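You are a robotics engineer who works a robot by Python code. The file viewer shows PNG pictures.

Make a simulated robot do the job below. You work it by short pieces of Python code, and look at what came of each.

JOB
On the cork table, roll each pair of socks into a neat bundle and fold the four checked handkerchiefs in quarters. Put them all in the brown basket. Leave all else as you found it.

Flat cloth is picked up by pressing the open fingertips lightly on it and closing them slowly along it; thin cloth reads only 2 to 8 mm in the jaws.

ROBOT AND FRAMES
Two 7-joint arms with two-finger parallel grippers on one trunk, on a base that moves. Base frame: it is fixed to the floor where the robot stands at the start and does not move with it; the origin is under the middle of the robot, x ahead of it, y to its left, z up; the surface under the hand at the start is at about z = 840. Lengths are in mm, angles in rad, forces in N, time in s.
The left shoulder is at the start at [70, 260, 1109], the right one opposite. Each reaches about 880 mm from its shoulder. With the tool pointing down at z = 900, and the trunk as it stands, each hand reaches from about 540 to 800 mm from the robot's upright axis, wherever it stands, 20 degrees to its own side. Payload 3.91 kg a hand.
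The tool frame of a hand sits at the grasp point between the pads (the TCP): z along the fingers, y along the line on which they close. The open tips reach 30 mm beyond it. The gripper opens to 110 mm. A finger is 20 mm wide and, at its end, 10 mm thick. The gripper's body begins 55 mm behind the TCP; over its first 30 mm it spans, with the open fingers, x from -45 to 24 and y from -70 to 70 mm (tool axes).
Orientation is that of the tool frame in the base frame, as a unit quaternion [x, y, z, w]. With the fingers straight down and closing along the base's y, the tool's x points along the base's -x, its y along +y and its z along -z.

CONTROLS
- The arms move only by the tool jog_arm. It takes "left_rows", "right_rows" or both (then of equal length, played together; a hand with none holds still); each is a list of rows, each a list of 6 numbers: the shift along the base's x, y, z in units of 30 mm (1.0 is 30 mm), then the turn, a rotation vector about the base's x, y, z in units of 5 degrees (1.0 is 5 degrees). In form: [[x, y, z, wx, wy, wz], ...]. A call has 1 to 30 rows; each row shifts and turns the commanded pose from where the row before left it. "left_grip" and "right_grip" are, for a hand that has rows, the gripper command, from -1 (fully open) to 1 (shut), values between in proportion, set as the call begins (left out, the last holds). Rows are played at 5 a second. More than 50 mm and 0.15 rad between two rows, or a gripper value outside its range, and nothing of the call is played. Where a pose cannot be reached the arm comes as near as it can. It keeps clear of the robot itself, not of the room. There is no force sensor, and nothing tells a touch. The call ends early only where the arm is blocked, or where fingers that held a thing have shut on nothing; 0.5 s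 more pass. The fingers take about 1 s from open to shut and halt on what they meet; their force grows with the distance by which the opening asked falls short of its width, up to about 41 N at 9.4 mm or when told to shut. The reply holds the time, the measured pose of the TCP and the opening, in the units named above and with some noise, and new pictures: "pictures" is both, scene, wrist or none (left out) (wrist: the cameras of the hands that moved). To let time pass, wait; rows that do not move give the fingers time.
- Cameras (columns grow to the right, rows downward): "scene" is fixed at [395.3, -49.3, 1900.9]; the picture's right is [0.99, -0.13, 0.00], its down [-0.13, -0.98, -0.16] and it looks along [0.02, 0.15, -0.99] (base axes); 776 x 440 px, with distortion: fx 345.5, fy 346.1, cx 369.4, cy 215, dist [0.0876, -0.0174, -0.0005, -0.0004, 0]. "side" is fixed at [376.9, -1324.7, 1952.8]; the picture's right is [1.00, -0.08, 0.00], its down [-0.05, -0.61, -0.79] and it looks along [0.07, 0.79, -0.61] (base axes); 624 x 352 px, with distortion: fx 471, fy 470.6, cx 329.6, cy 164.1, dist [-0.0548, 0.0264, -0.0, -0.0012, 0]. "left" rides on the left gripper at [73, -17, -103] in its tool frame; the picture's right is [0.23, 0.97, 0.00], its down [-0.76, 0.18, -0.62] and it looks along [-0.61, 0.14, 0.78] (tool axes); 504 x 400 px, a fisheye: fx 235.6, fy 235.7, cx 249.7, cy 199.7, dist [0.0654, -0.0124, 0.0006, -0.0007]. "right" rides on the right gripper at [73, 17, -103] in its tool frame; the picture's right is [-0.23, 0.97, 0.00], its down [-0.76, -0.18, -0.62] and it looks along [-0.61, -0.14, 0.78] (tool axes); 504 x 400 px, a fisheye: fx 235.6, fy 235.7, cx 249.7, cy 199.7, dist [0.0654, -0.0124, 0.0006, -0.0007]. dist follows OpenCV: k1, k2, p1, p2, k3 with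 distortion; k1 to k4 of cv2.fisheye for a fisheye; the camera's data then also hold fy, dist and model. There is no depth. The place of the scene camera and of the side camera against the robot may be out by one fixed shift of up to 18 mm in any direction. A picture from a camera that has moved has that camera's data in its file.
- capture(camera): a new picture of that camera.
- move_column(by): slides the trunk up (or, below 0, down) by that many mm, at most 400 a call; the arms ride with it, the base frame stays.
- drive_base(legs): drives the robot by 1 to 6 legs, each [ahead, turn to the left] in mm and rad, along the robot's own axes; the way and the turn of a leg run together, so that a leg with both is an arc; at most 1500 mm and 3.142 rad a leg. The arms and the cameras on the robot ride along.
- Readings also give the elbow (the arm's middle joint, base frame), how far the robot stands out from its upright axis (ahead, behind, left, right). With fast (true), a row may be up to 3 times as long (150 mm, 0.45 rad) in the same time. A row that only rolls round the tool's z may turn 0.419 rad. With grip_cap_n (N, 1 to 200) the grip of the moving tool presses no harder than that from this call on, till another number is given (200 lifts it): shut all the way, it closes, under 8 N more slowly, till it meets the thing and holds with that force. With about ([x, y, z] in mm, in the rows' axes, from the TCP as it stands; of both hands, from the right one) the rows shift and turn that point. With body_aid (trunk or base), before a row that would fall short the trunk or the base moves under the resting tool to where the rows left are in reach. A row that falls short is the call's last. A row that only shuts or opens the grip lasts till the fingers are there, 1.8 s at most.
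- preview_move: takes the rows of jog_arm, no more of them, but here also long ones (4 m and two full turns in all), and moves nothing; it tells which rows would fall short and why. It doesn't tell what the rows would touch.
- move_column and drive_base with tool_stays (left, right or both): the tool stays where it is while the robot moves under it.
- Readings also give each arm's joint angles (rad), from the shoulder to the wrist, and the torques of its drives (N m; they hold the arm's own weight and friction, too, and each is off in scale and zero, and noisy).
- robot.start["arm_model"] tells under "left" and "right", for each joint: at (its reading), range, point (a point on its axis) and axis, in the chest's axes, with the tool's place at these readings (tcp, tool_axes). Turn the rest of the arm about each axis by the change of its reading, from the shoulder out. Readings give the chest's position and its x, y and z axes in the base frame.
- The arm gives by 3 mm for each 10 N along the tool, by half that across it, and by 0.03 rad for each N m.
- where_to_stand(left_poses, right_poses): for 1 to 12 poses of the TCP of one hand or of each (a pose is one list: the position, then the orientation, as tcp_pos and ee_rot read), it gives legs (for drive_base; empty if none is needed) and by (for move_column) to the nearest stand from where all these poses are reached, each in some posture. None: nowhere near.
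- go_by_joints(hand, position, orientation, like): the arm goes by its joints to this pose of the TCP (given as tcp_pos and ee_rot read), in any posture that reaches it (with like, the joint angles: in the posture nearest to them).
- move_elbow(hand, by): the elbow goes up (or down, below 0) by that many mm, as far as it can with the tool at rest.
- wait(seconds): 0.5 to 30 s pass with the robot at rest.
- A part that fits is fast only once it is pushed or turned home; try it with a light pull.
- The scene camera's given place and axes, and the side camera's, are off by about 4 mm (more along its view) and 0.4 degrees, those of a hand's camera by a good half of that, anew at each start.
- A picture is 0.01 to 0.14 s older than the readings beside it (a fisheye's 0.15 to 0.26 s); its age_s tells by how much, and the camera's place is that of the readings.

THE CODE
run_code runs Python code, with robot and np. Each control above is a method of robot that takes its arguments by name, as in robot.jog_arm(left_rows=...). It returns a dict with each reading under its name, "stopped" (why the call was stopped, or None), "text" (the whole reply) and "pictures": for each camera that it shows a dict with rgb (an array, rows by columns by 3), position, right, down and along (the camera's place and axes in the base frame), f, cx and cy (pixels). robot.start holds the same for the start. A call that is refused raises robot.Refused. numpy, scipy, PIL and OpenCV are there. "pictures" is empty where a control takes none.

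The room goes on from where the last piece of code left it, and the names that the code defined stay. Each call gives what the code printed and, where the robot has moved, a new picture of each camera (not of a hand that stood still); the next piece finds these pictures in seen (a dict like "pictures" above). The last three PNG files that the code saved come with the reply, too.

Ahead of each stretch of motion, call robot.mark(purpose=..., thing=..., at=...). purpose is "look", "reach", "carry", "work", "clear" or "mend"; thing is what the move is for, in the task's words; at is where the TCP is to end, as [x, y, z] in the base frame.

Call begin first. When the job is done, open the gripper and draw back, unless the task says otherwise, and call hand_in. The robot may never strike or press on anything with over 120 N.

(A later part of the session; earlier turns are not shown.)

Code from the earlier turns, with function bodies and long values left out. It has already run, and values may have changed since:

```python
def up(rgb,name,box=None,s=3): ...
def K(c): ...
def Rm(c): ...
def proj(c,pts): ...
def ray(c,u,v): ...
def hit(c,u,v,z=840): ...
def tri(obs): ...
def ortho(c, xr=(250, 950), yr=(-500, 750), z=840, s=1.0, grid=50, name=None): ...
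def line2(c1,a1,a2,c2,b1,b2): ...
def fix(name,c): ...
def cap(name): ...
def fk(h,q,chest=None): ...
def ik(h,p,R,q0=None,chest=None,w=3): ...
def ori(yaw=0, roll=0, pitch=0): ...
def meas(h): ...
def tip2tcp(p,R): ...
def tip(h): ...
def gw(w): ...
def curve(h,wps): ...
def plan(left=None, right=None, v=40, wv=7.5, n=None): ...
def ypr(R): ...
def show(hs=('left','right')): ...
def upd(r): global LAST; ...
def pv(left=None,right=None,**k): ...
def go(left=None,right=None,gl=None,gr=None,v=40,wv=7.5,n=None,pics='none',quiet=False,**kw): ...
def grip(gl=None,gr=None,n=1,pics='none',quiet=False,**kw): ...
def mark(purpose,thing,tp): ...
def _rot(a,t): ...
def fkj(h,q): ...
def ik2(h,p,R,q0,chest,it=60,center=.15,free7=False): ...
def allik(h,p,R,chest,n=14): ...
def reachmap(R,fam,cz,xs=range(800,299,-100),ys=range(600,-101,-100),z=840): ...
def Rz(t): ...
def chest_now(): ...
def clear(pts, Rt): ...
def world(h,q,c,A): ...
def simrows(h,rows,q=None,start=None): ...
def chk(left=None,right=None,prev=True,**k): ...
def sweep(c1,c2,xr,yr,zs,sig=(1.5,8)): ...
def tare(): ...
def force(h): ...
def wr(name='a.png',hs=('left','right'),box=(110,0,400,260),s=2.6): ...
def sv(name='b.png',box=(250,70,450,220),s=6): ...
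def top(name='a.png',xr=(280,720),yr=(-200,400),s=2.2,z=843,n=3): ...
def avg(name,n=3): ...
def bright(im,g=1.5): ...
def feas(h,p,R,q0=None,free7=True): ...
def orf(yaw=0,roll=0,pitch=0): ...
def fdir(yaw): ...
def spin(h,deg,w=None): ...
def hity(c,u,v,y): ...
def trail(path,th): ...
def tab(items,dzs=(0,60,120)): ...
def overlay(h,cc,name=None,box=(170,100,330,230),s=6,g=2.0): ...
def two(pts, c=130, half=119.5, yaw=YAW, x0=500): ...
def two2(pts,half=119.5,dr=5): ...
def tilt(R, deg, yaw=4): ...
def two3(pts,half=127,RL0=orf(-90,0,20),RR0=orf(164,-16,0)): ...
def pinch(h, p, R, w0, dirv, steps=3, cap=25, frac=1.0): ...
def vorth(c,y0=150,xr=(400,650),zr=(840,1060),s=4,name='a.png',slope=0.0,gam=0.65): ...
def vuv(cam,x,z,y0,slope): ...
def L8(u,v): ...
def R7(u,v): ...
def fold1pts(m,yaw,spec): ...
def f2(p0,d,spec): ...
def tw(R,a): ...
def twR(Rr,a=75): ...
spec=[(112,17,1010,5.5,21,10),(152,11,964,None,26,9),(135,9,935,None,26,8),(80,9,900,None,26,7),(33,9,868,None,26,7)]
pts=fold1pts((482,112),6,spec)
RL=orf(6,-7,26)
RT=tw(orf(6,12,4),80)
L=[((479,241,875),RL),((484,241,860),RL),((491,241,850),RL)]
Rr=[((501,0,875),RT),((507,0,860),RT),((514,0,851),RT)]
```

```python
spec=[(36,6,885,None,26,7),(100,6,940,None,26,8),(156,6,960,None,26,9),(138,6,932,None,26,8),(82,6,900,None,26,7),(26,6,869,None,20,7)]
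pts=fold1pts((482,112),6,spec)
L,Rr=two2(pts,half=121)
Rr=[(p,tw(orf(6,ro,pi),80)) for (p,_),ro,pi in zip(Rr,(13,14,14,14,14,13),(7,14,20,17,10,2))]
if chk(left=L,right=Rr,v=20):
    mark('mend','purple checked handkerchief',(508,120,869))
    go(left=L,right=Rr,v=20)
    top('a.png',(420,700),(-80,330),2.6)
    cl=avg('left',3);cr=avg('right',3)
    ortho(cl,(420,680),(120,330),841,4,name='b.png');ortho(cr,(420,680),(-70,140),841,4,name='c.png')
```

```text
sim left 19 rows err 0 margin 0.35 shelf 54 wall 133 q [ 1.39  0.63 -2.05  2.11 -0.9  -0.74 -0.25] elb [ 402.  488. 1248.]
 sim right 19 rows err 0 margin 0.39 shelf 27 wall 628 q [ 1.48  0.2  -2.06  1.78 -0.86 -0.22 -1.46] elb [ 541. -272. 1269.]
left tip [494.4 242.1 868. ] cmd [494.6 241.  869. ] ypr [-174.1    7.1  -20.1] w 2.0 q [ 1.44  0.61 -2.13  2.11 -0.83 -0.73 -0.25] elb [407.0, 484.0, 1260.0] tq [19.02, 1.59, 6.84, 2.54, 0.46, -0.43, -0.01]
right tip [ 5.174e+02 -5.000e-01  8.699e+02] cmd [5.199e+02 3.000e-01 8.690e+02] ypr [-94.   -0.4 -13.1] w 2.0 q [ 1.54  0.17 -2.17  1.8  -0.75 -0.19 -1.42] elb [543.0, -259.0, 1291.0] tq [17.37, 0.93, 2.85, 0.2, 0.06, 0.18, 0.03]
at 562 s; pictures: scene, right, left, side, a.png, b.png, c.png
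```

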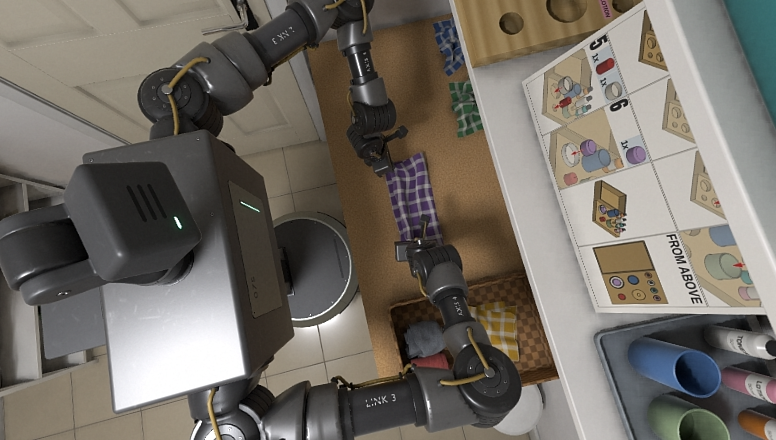

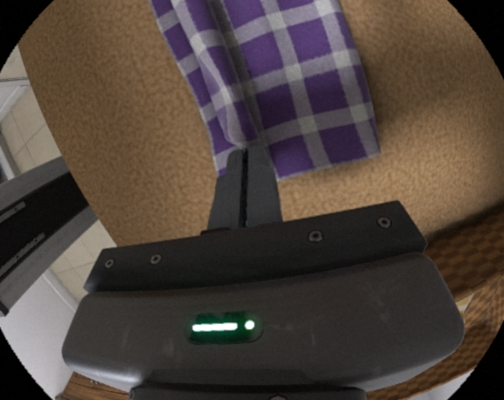

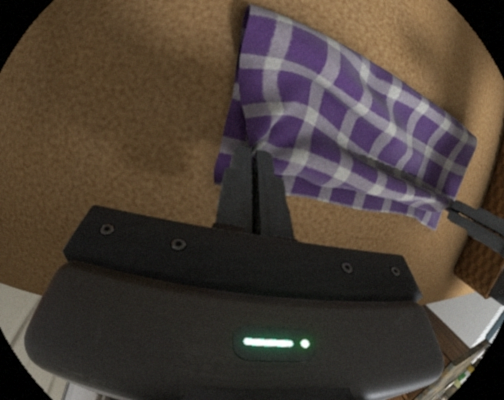

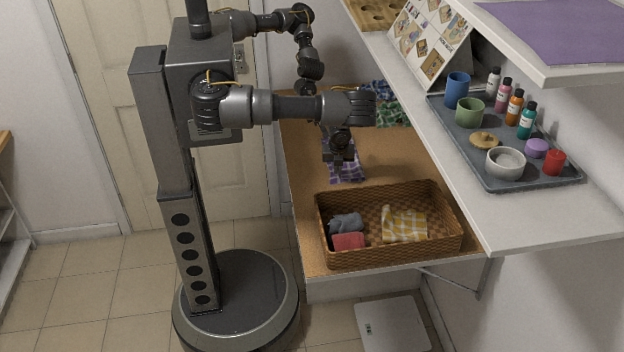

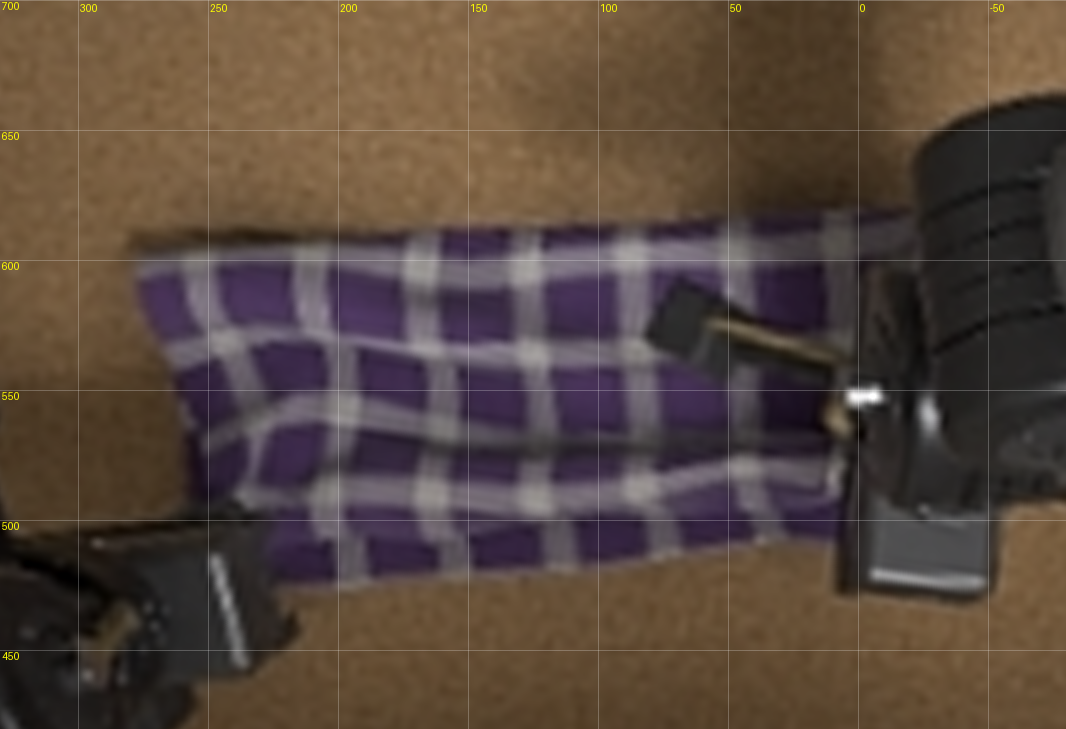

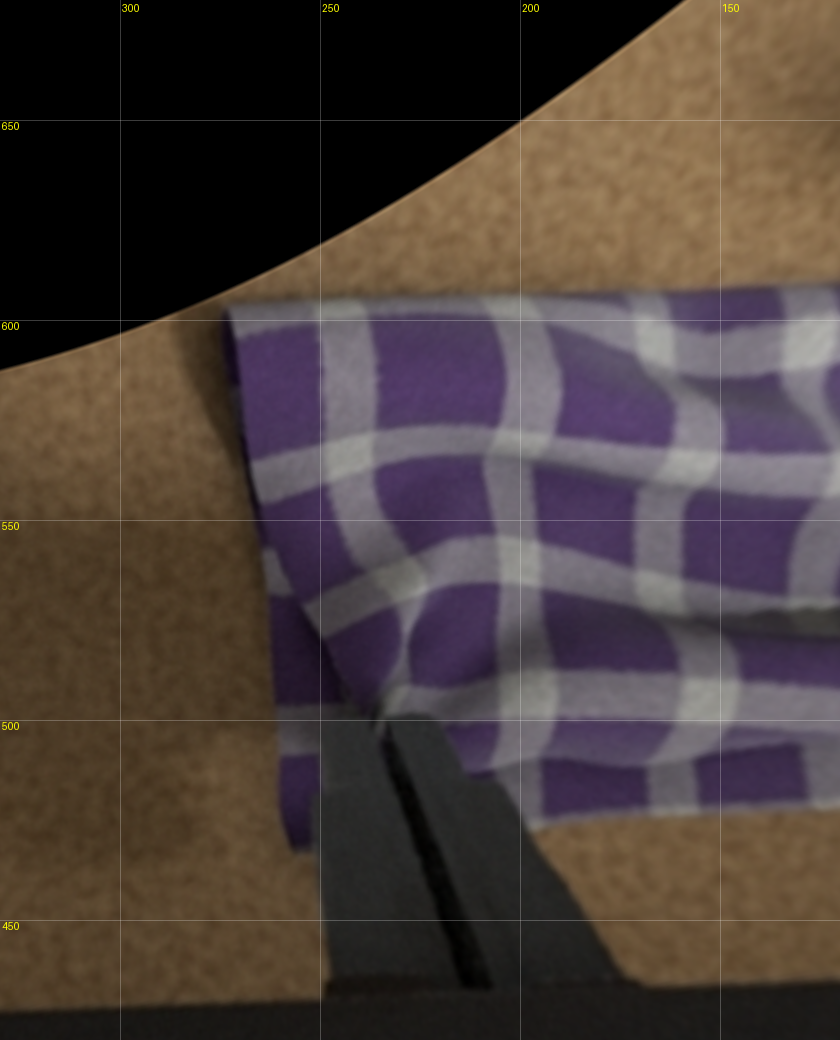

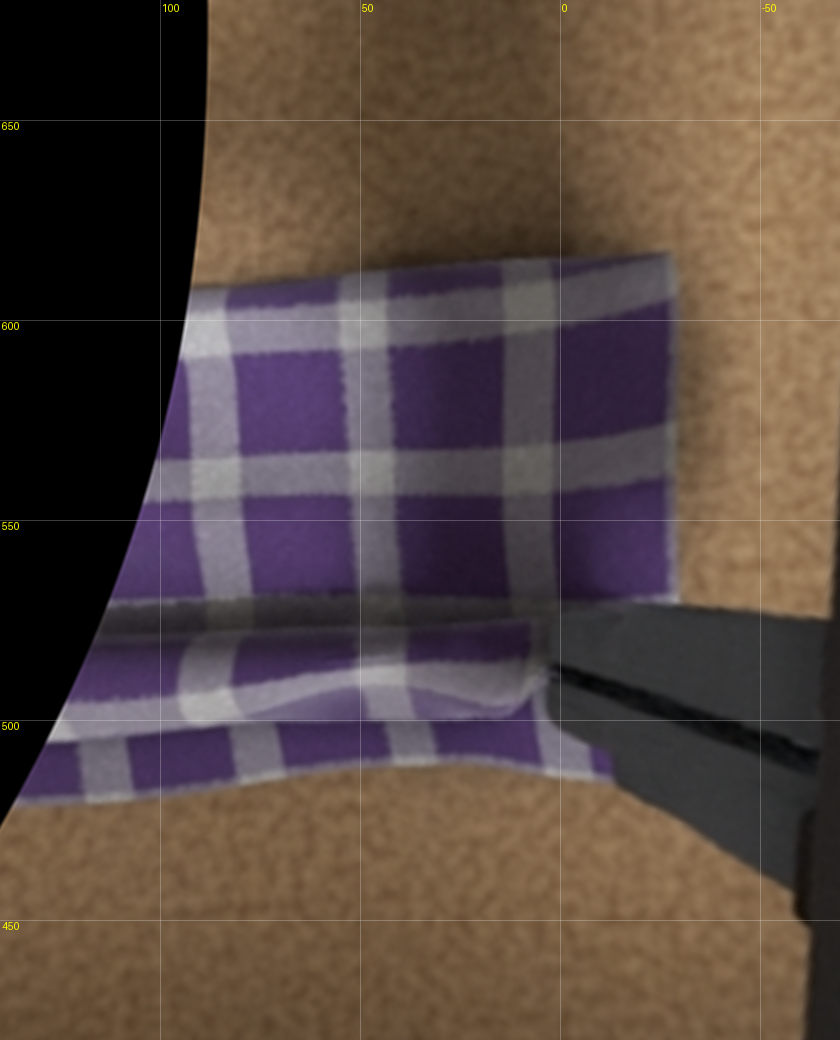

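```python
RL=orf(6,-7,22);RT=tw(orf(6,13,2),80)
go(left=[((489,241,856),RL)],right=[((512,0,859),RT)],v=7,quiet=True)
mark('clear','purple checked handkerchief',(485,275,900))
try: grip(gl=16,gr=22,quiet=True)
except Exception as e: print(e)
L=[((487,258,861),RL),((485,276,873),orf(6,-7,22)),((490,272,915),orf(6,-6,18))]
Rr=[((508,-14,866),RT),((508,-34,882),tw(orf(6,13,6),74)),((535,-60,940),tw(orf(5,14,16),45))]
if chk(left=L,right=Rr,v=16):
    go(left=L,right=Rr,v=16)
    top('a.png',(420,700),(-80,330),2.6)
    wr('b.png',('left','right'),(60,0,460,300),1.9)
```

```text
sim left 9 rows err 0 margin 0.31 shelf 140 wall 100 q [ 1.54  0.7  -2.08  2.2  -0.97 -0.61 -0.2 ] elb [ 390.  511. 1296.]
 sim right 9 rows err 0 margin 0.38 shelf 56 wall 636 q [ 1.62  0.37 -2.07  2.13 -0.91 -0.52 -0.69] elb [ 537. -336. 1322.]
left tip [489.5 272.9 913.5] cmd [490. 272. 915.] ypr [-173.8    6.2  -18. ] w 16.0 q [ 1.57  0.7  -2.13  2.2  -0.93 -0.61 -0.2 ] elb [392.0, 509.0, 1303.0] tq [19.1, 0.45, 6.81, 2.06, 0.28, -0.54, 0.03]
right tip [532.9 -60.7 941.5] cmd [535. -60. 940.] ypr [-131.8    1.   -21.1] w 21.8 q [ 1.66  0.35 -2.14  2.14 -0.85 -0.51 -0.68] elb [538.0, -329.0, 1337.0] tq [15.78, 0.89, 2.4, 0.59, -0.04, -0.13, 0.03]
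at 566 s; pictures: scene, right, left, side, a.png, b.png
```

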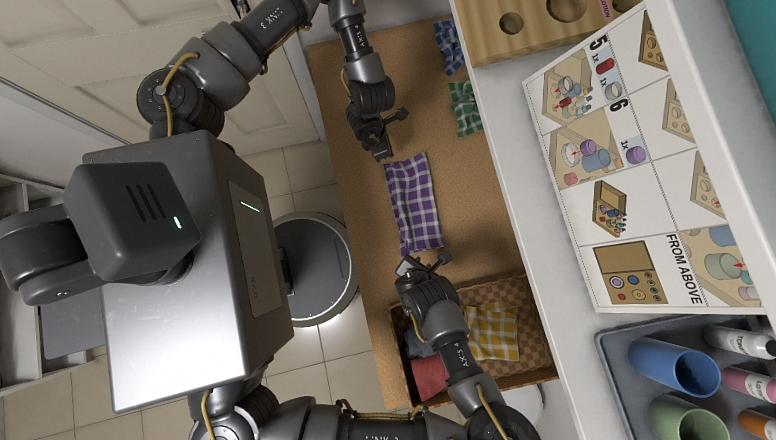

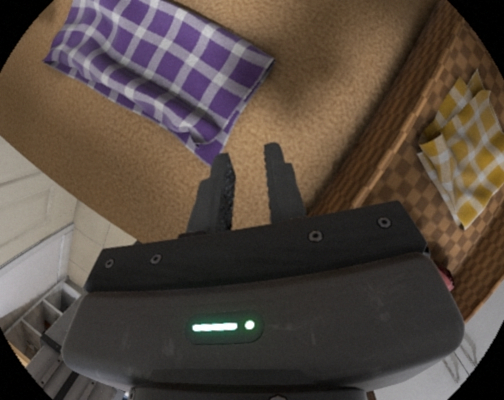

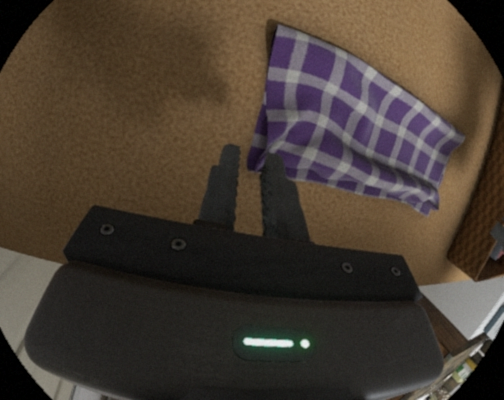

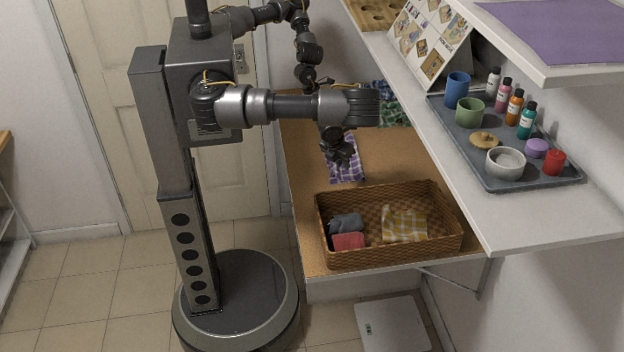

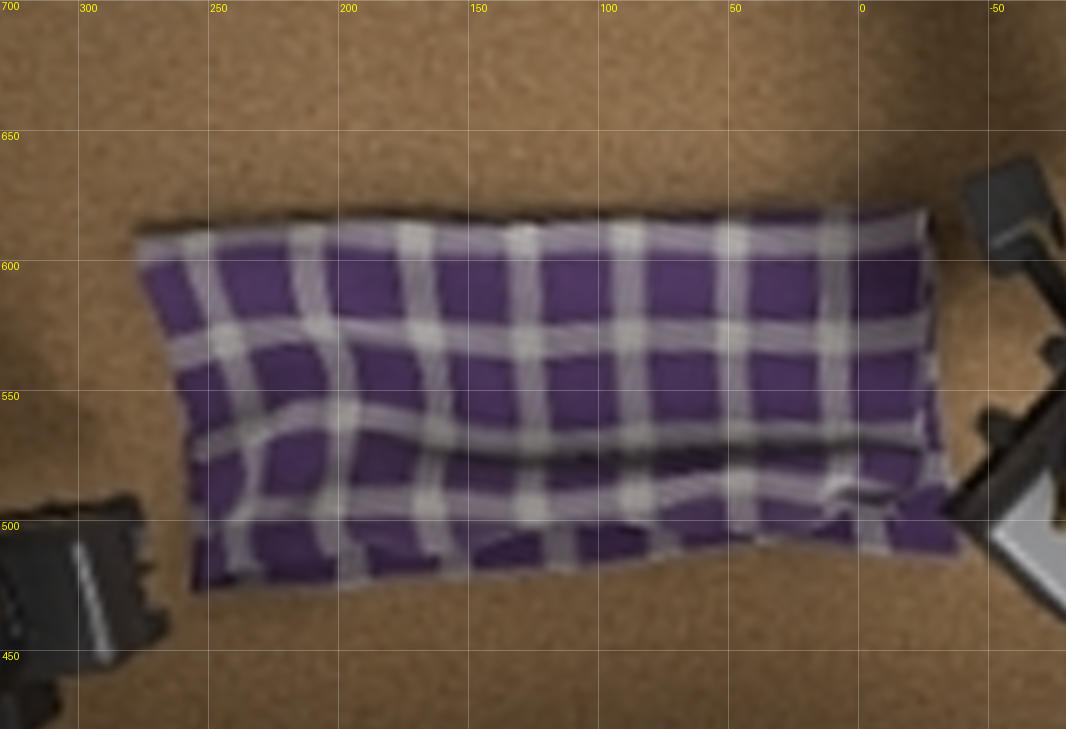

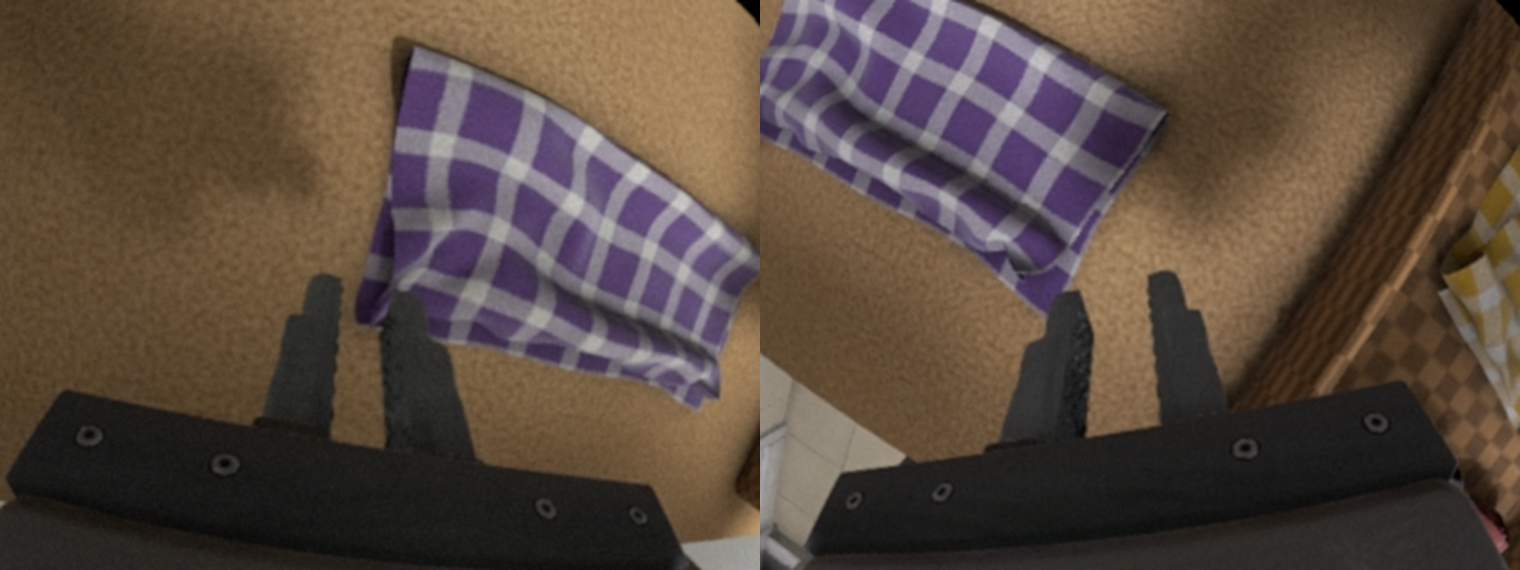

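```python
cr=avg('right',4);up(cr['rgb'],'a.png',(140,70,280,190),7)
cl=avg('left',4);up(cl['rgb'],'b.png',(330,130,480,230),7)
sv('c.png',(310,135,390,195),12)
```

```text
at 566 s; pictures: a.png, b.png, c.png
```

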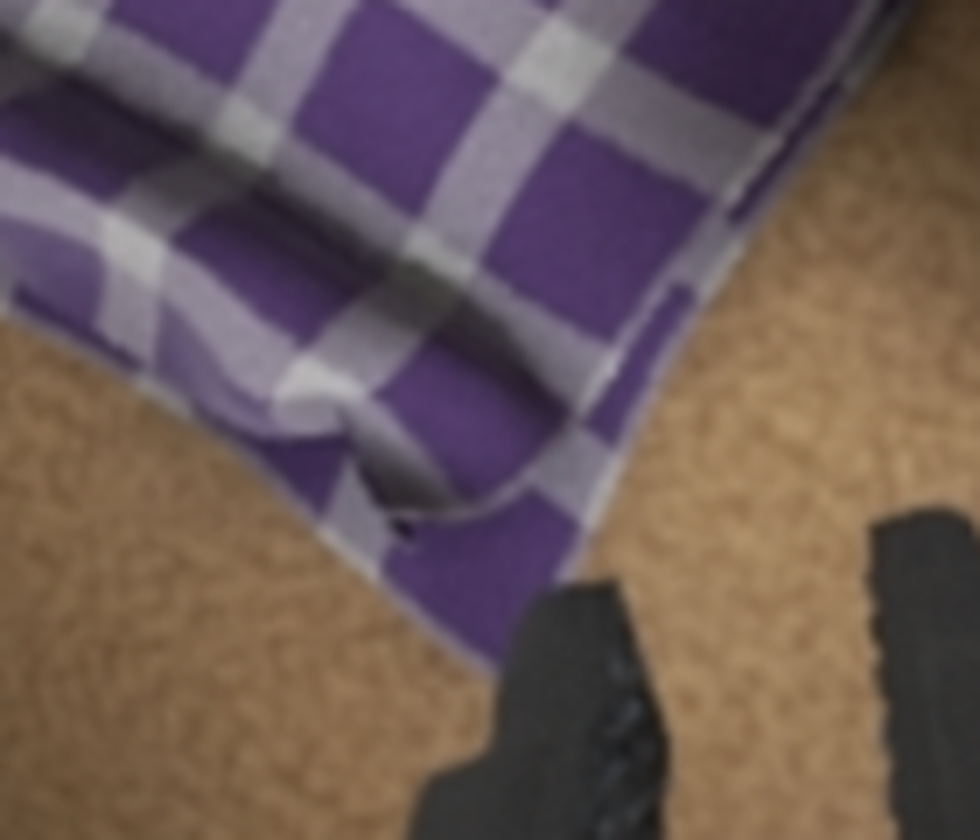

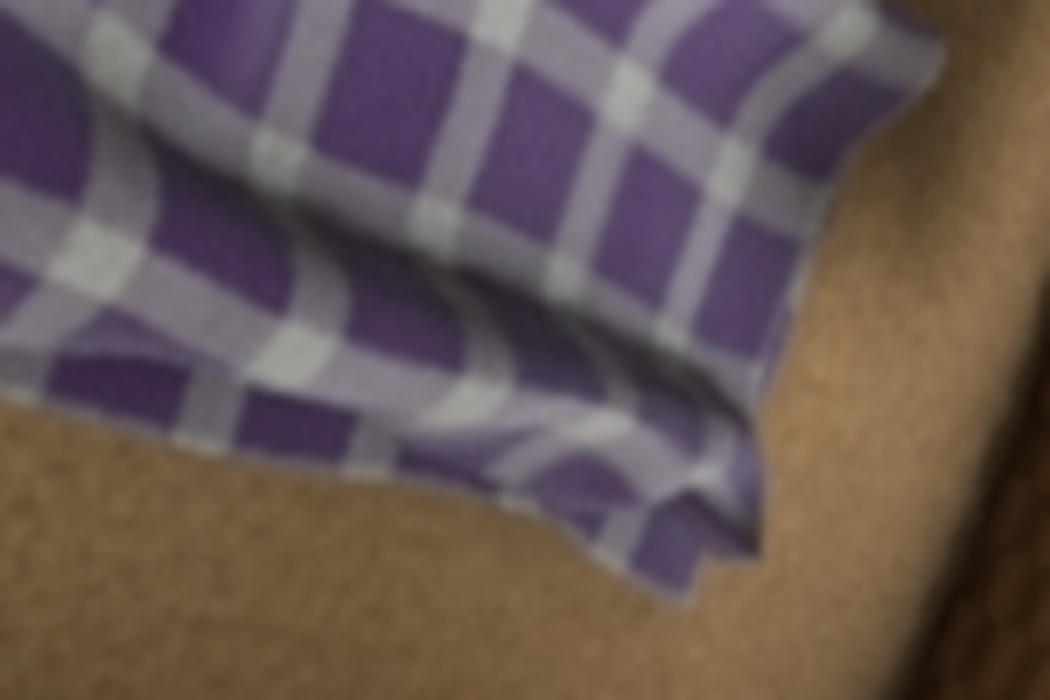

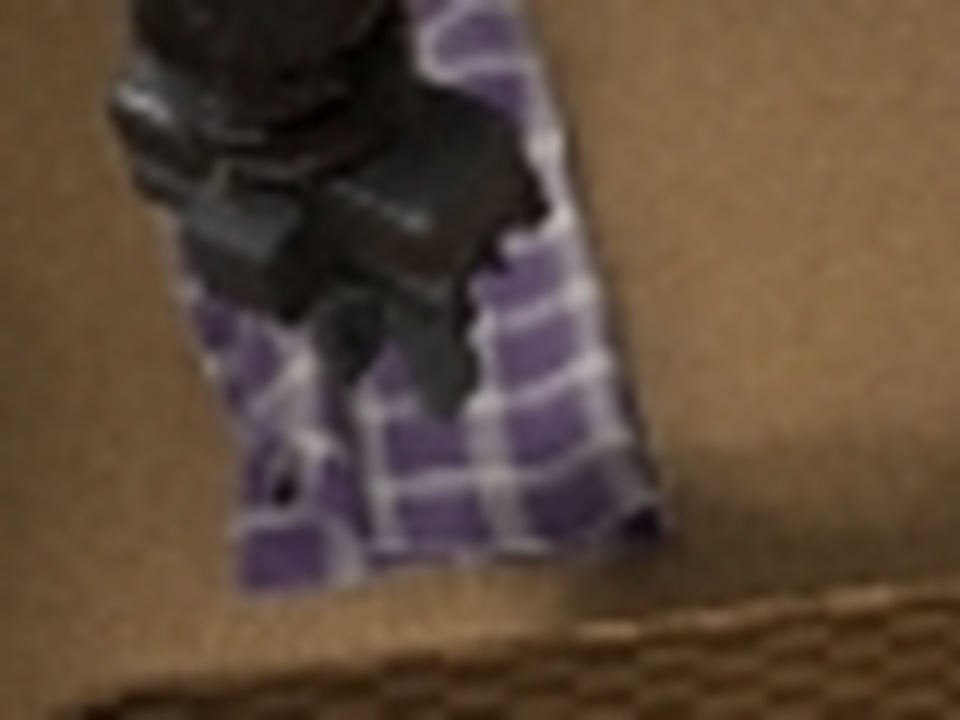

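```python
RS=orf(4,0,20)
W=[((553,20,905),tw(orf(4,4,20),12)),((553,46,872),RS),((548,46,854),RS),((480,44,852.5),RS),((468,40,868),RS),((490,-20,935),orf(3,8,24))]
if chk(right=W,v=18):
    mark('mend','purple checked handkerchief',(480,44,852))
    go(right=W[:3],gr=96,v=20,quiet=True)
    go(right=W[3:],v=14)
    top('a.png',(420,700),(-80,330),2.6)
    cl=avg('left',4);up(cl['rgb'],'b.png',(230,20,480,230),4)
    cr=avg('right',4);up(cr['rgb'],'c.png',(60,40,360,240),3.5)
```

```text
sim right 20 rows err 0 margin 0.16 shelf 53 wall 568 q [ 1.62 -0.02 -2.13  2.2  -1.24 -0.69  0.73] elb [ 537. -189. 1323.]
right tip [487.9 -21.3 936. ] cmd [490. -20. 935.] ypr [-176.6   -8.2  -24. ] w 96.0 q [ 1.63 -0.02 -2.14  2.22 -1.24 -0.7   0.73] elb [537.0, -189.0, 1325.0] tq [15.64, 0.92, 2.11, 1.44, -0.64, -0.13, 0.05]
at 572 s; pictures: scene, right, side, a.png, b.png, c.png
```

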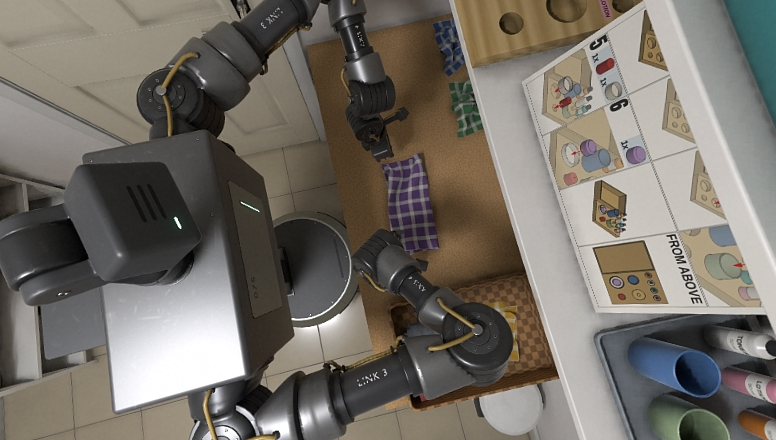

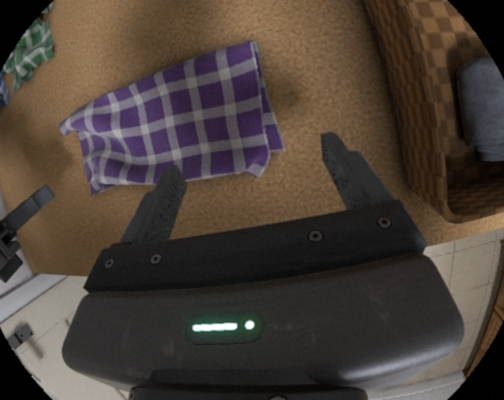

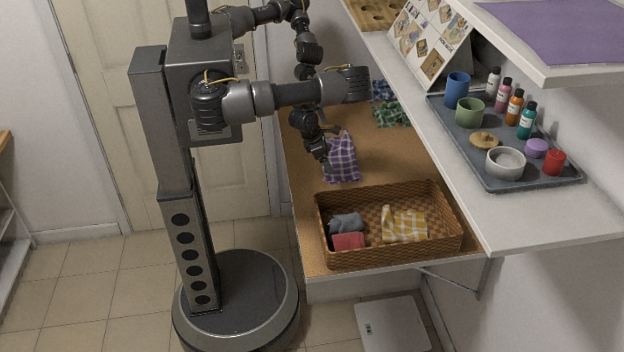

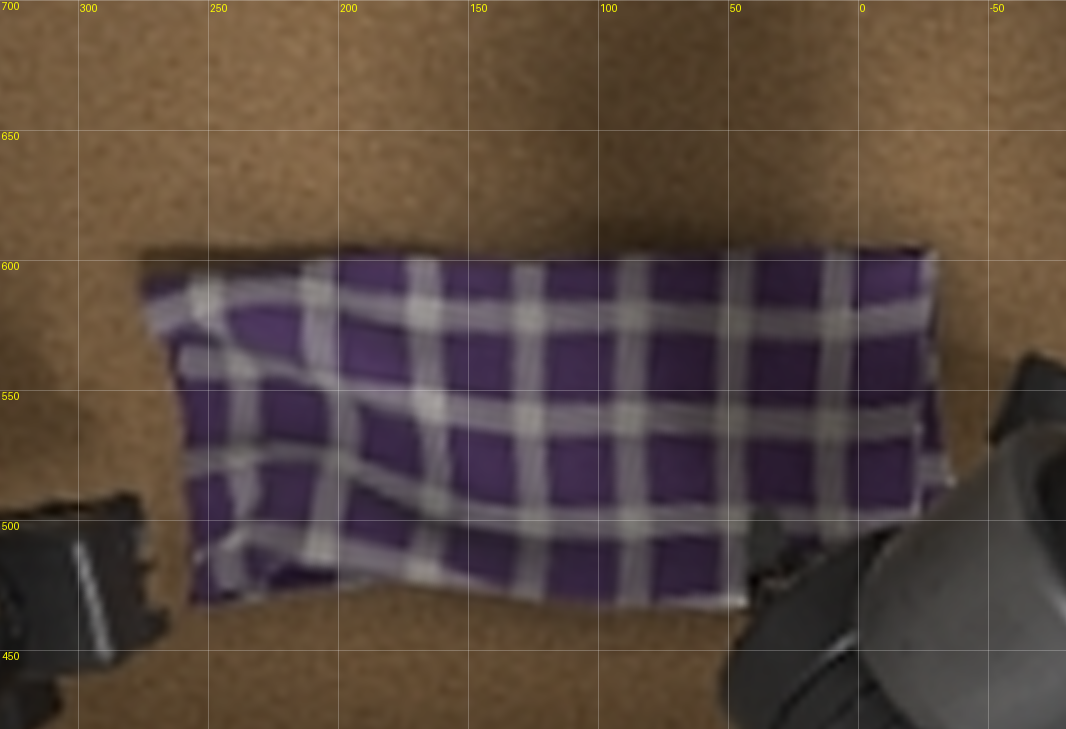

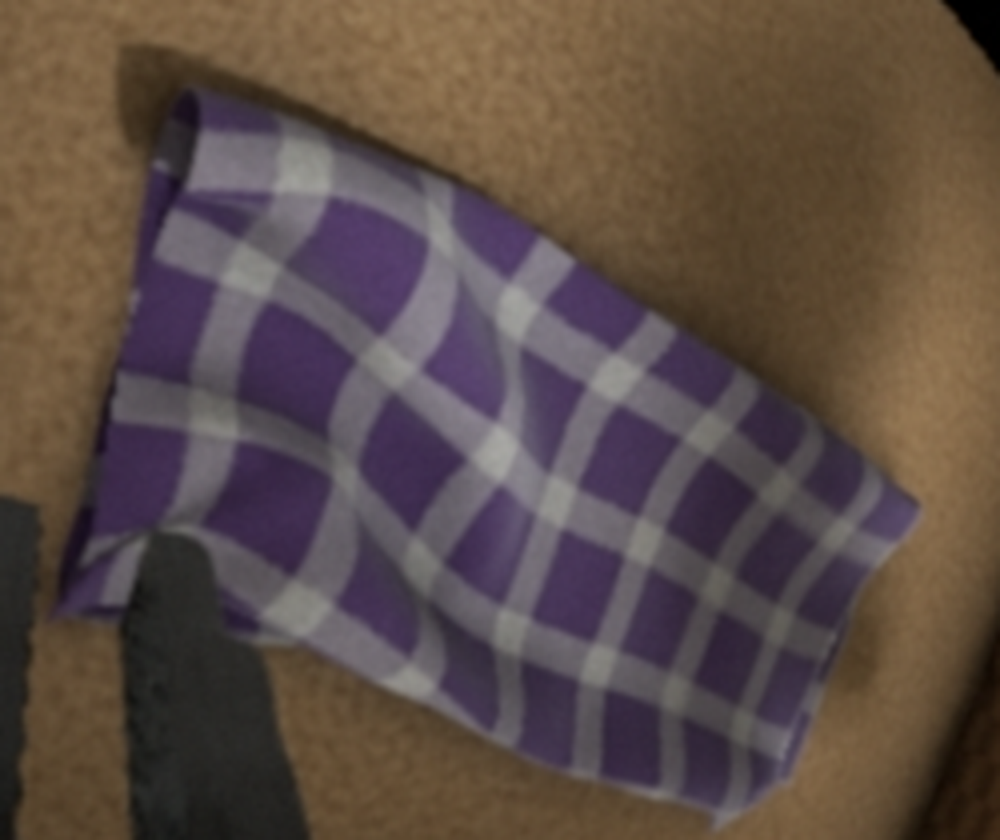

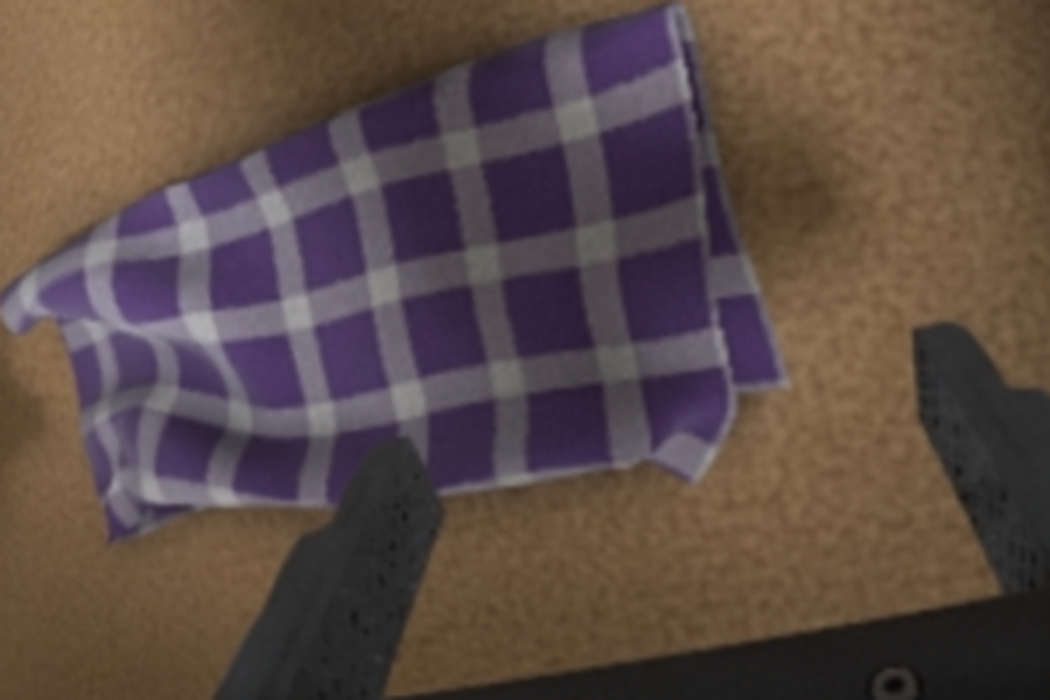

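```python
RS=orf(0,0,2)
W=[((545,25,900),orf(2,3,12)),((572,46,865),RS),((574,47,842),RS)]
D=[((594,45,842),RS)]
if chk(right=W+D,v=18):
    mark('mend','purple checked handkerchief',(610,42,842))
    go(right=W,v=16)
    go(right=D,v=7)
    cl=avg('left',4);ortho(cl,(430,660),(-70,290),845,3,name='a.png')
    cr=avg('right',4);up(cr['rgb'],'b.png',(40,20,460,260),2.5)
    sv('c.png',(310,120,400,195),11)
```

```text
sim right 11 rows err 0 margin 0.27 shelf 54 wall 573 q [ 1.44 -0.13 -2.12  1.18 -1.03  0.04 -0.1 ] elb [ 521. -149. 1256.]
right tip [572.   46.2 842.6] cmd [574.  47. 842.] ypr [-1.797e+02  1.000e-01 -1.900e+00] w 96.0 q [ 1.44 -0.12 -2.1   1.27 -1.05 -0.02 -0.04] elb [523.0, -153.0, 1256.0] tq [18.24, 0.65, 2.63, -0.41, -0.26, 0.08, 0.06]
right tip [592.2  44.  842.9] cmd [594.  45. 842.] ypr [-1.797e+02  1.000e-01 -2.100e+00] w 96.0 q [ 1.44 -0.12 -2.11  1.19 -1.04  0.02 -0.1 ] elb [522.0, -151.0, 1256.0] tq [18.68, 0.04, 2.02, -1.97, -0.33, 0.18, 0.0]
at 576 s; pictures: scene, right, side, a.png, b.png, c.png
```

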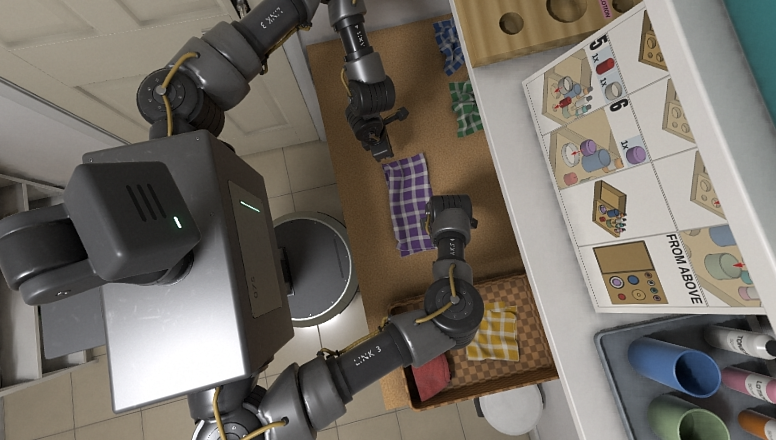

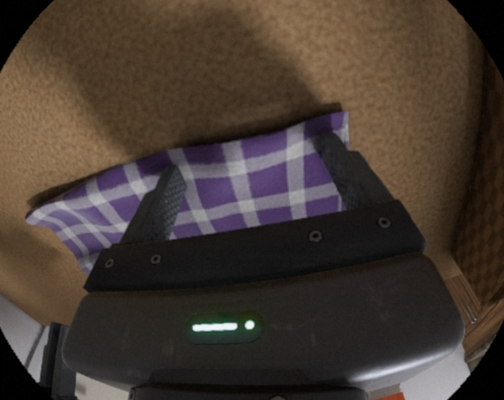

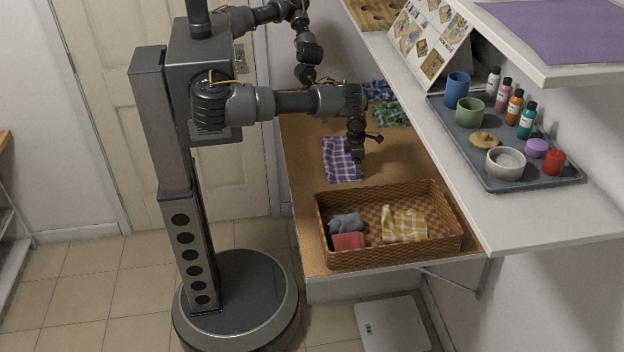

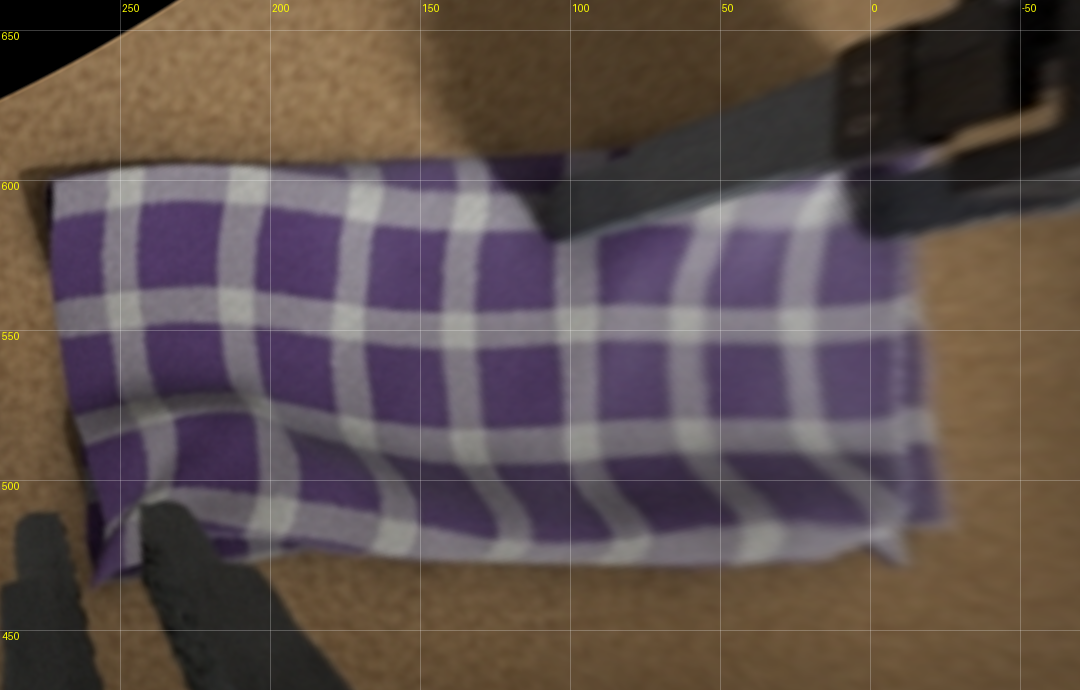

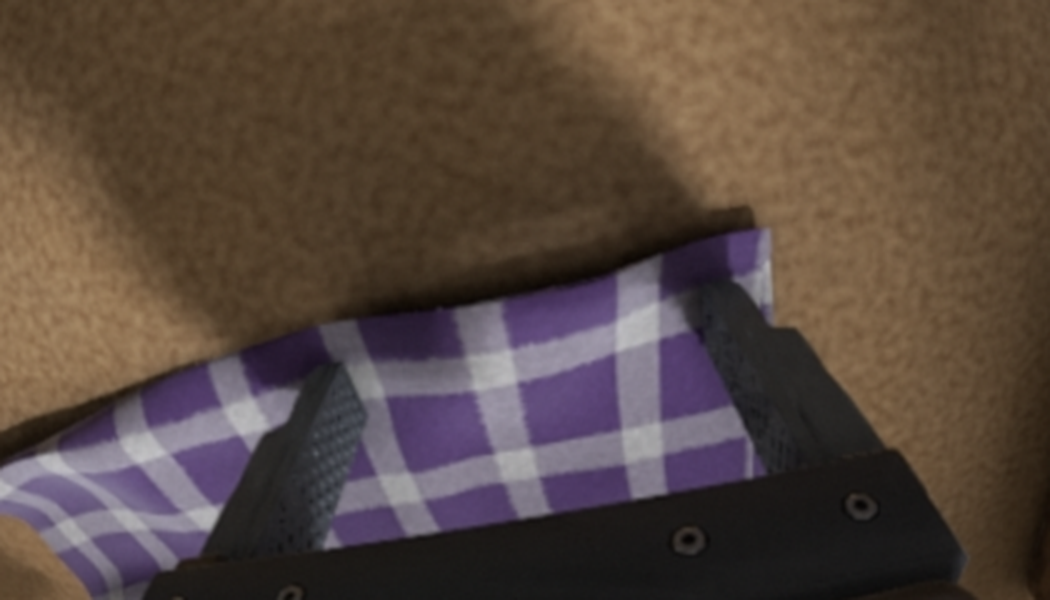

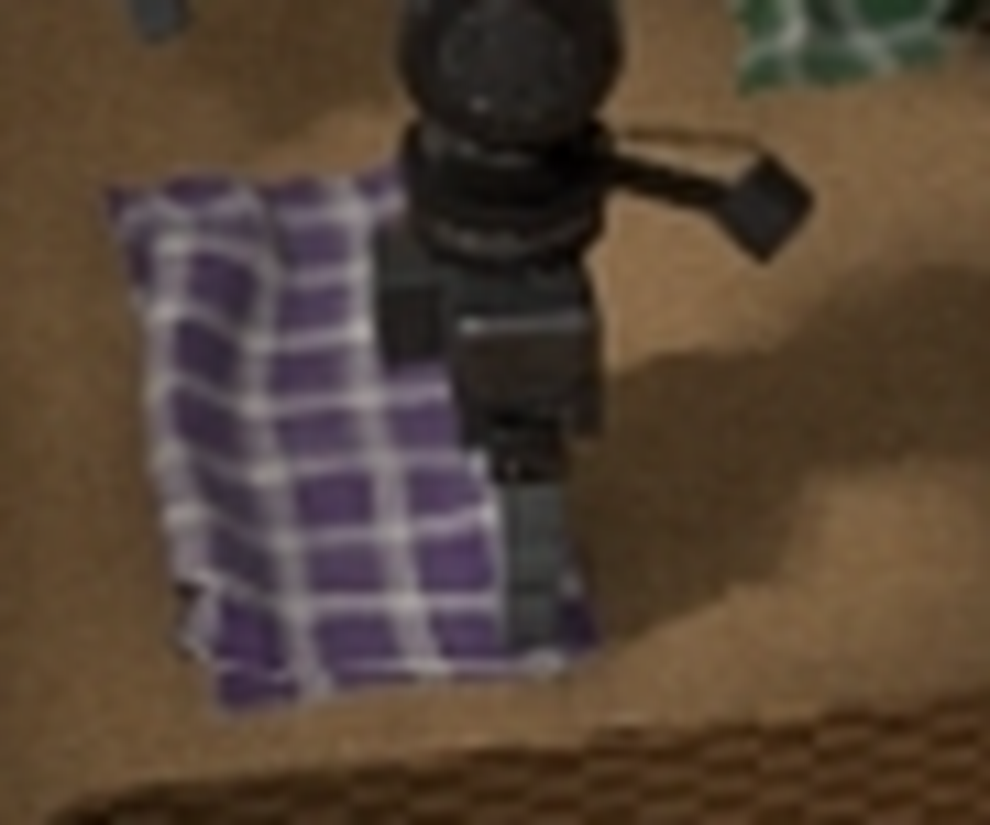

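```python
go(right=[((618,41,841.3),RS)],v=7)
cl=avg('left',4);ortho(cl,(430,660),(-70,290),845,3,name='a.png')
cr=avg('right',4);up(cr['rgb'],'b.png',(40,20,460,260),2.5)
sv('c.png',(310,120,400,195),11)
```

```text
right tip [615.9  40.5 842.3] cmd [618.   41.  841.3] ypr [-1.797e+02  1.000e-01 -2.100e+00] w 96.0 q [ 1.44 -0.14 -2.13  1.09 -1.02  0.08 -0.18] elb [520.0, -146.0, 1254.0] tq [18.68, -0.03, 1.68, -2.42, -0.31, 0.1, -0.04]
at 577 s; pictures: scene, right, side, a.png, b.png, c.png
```

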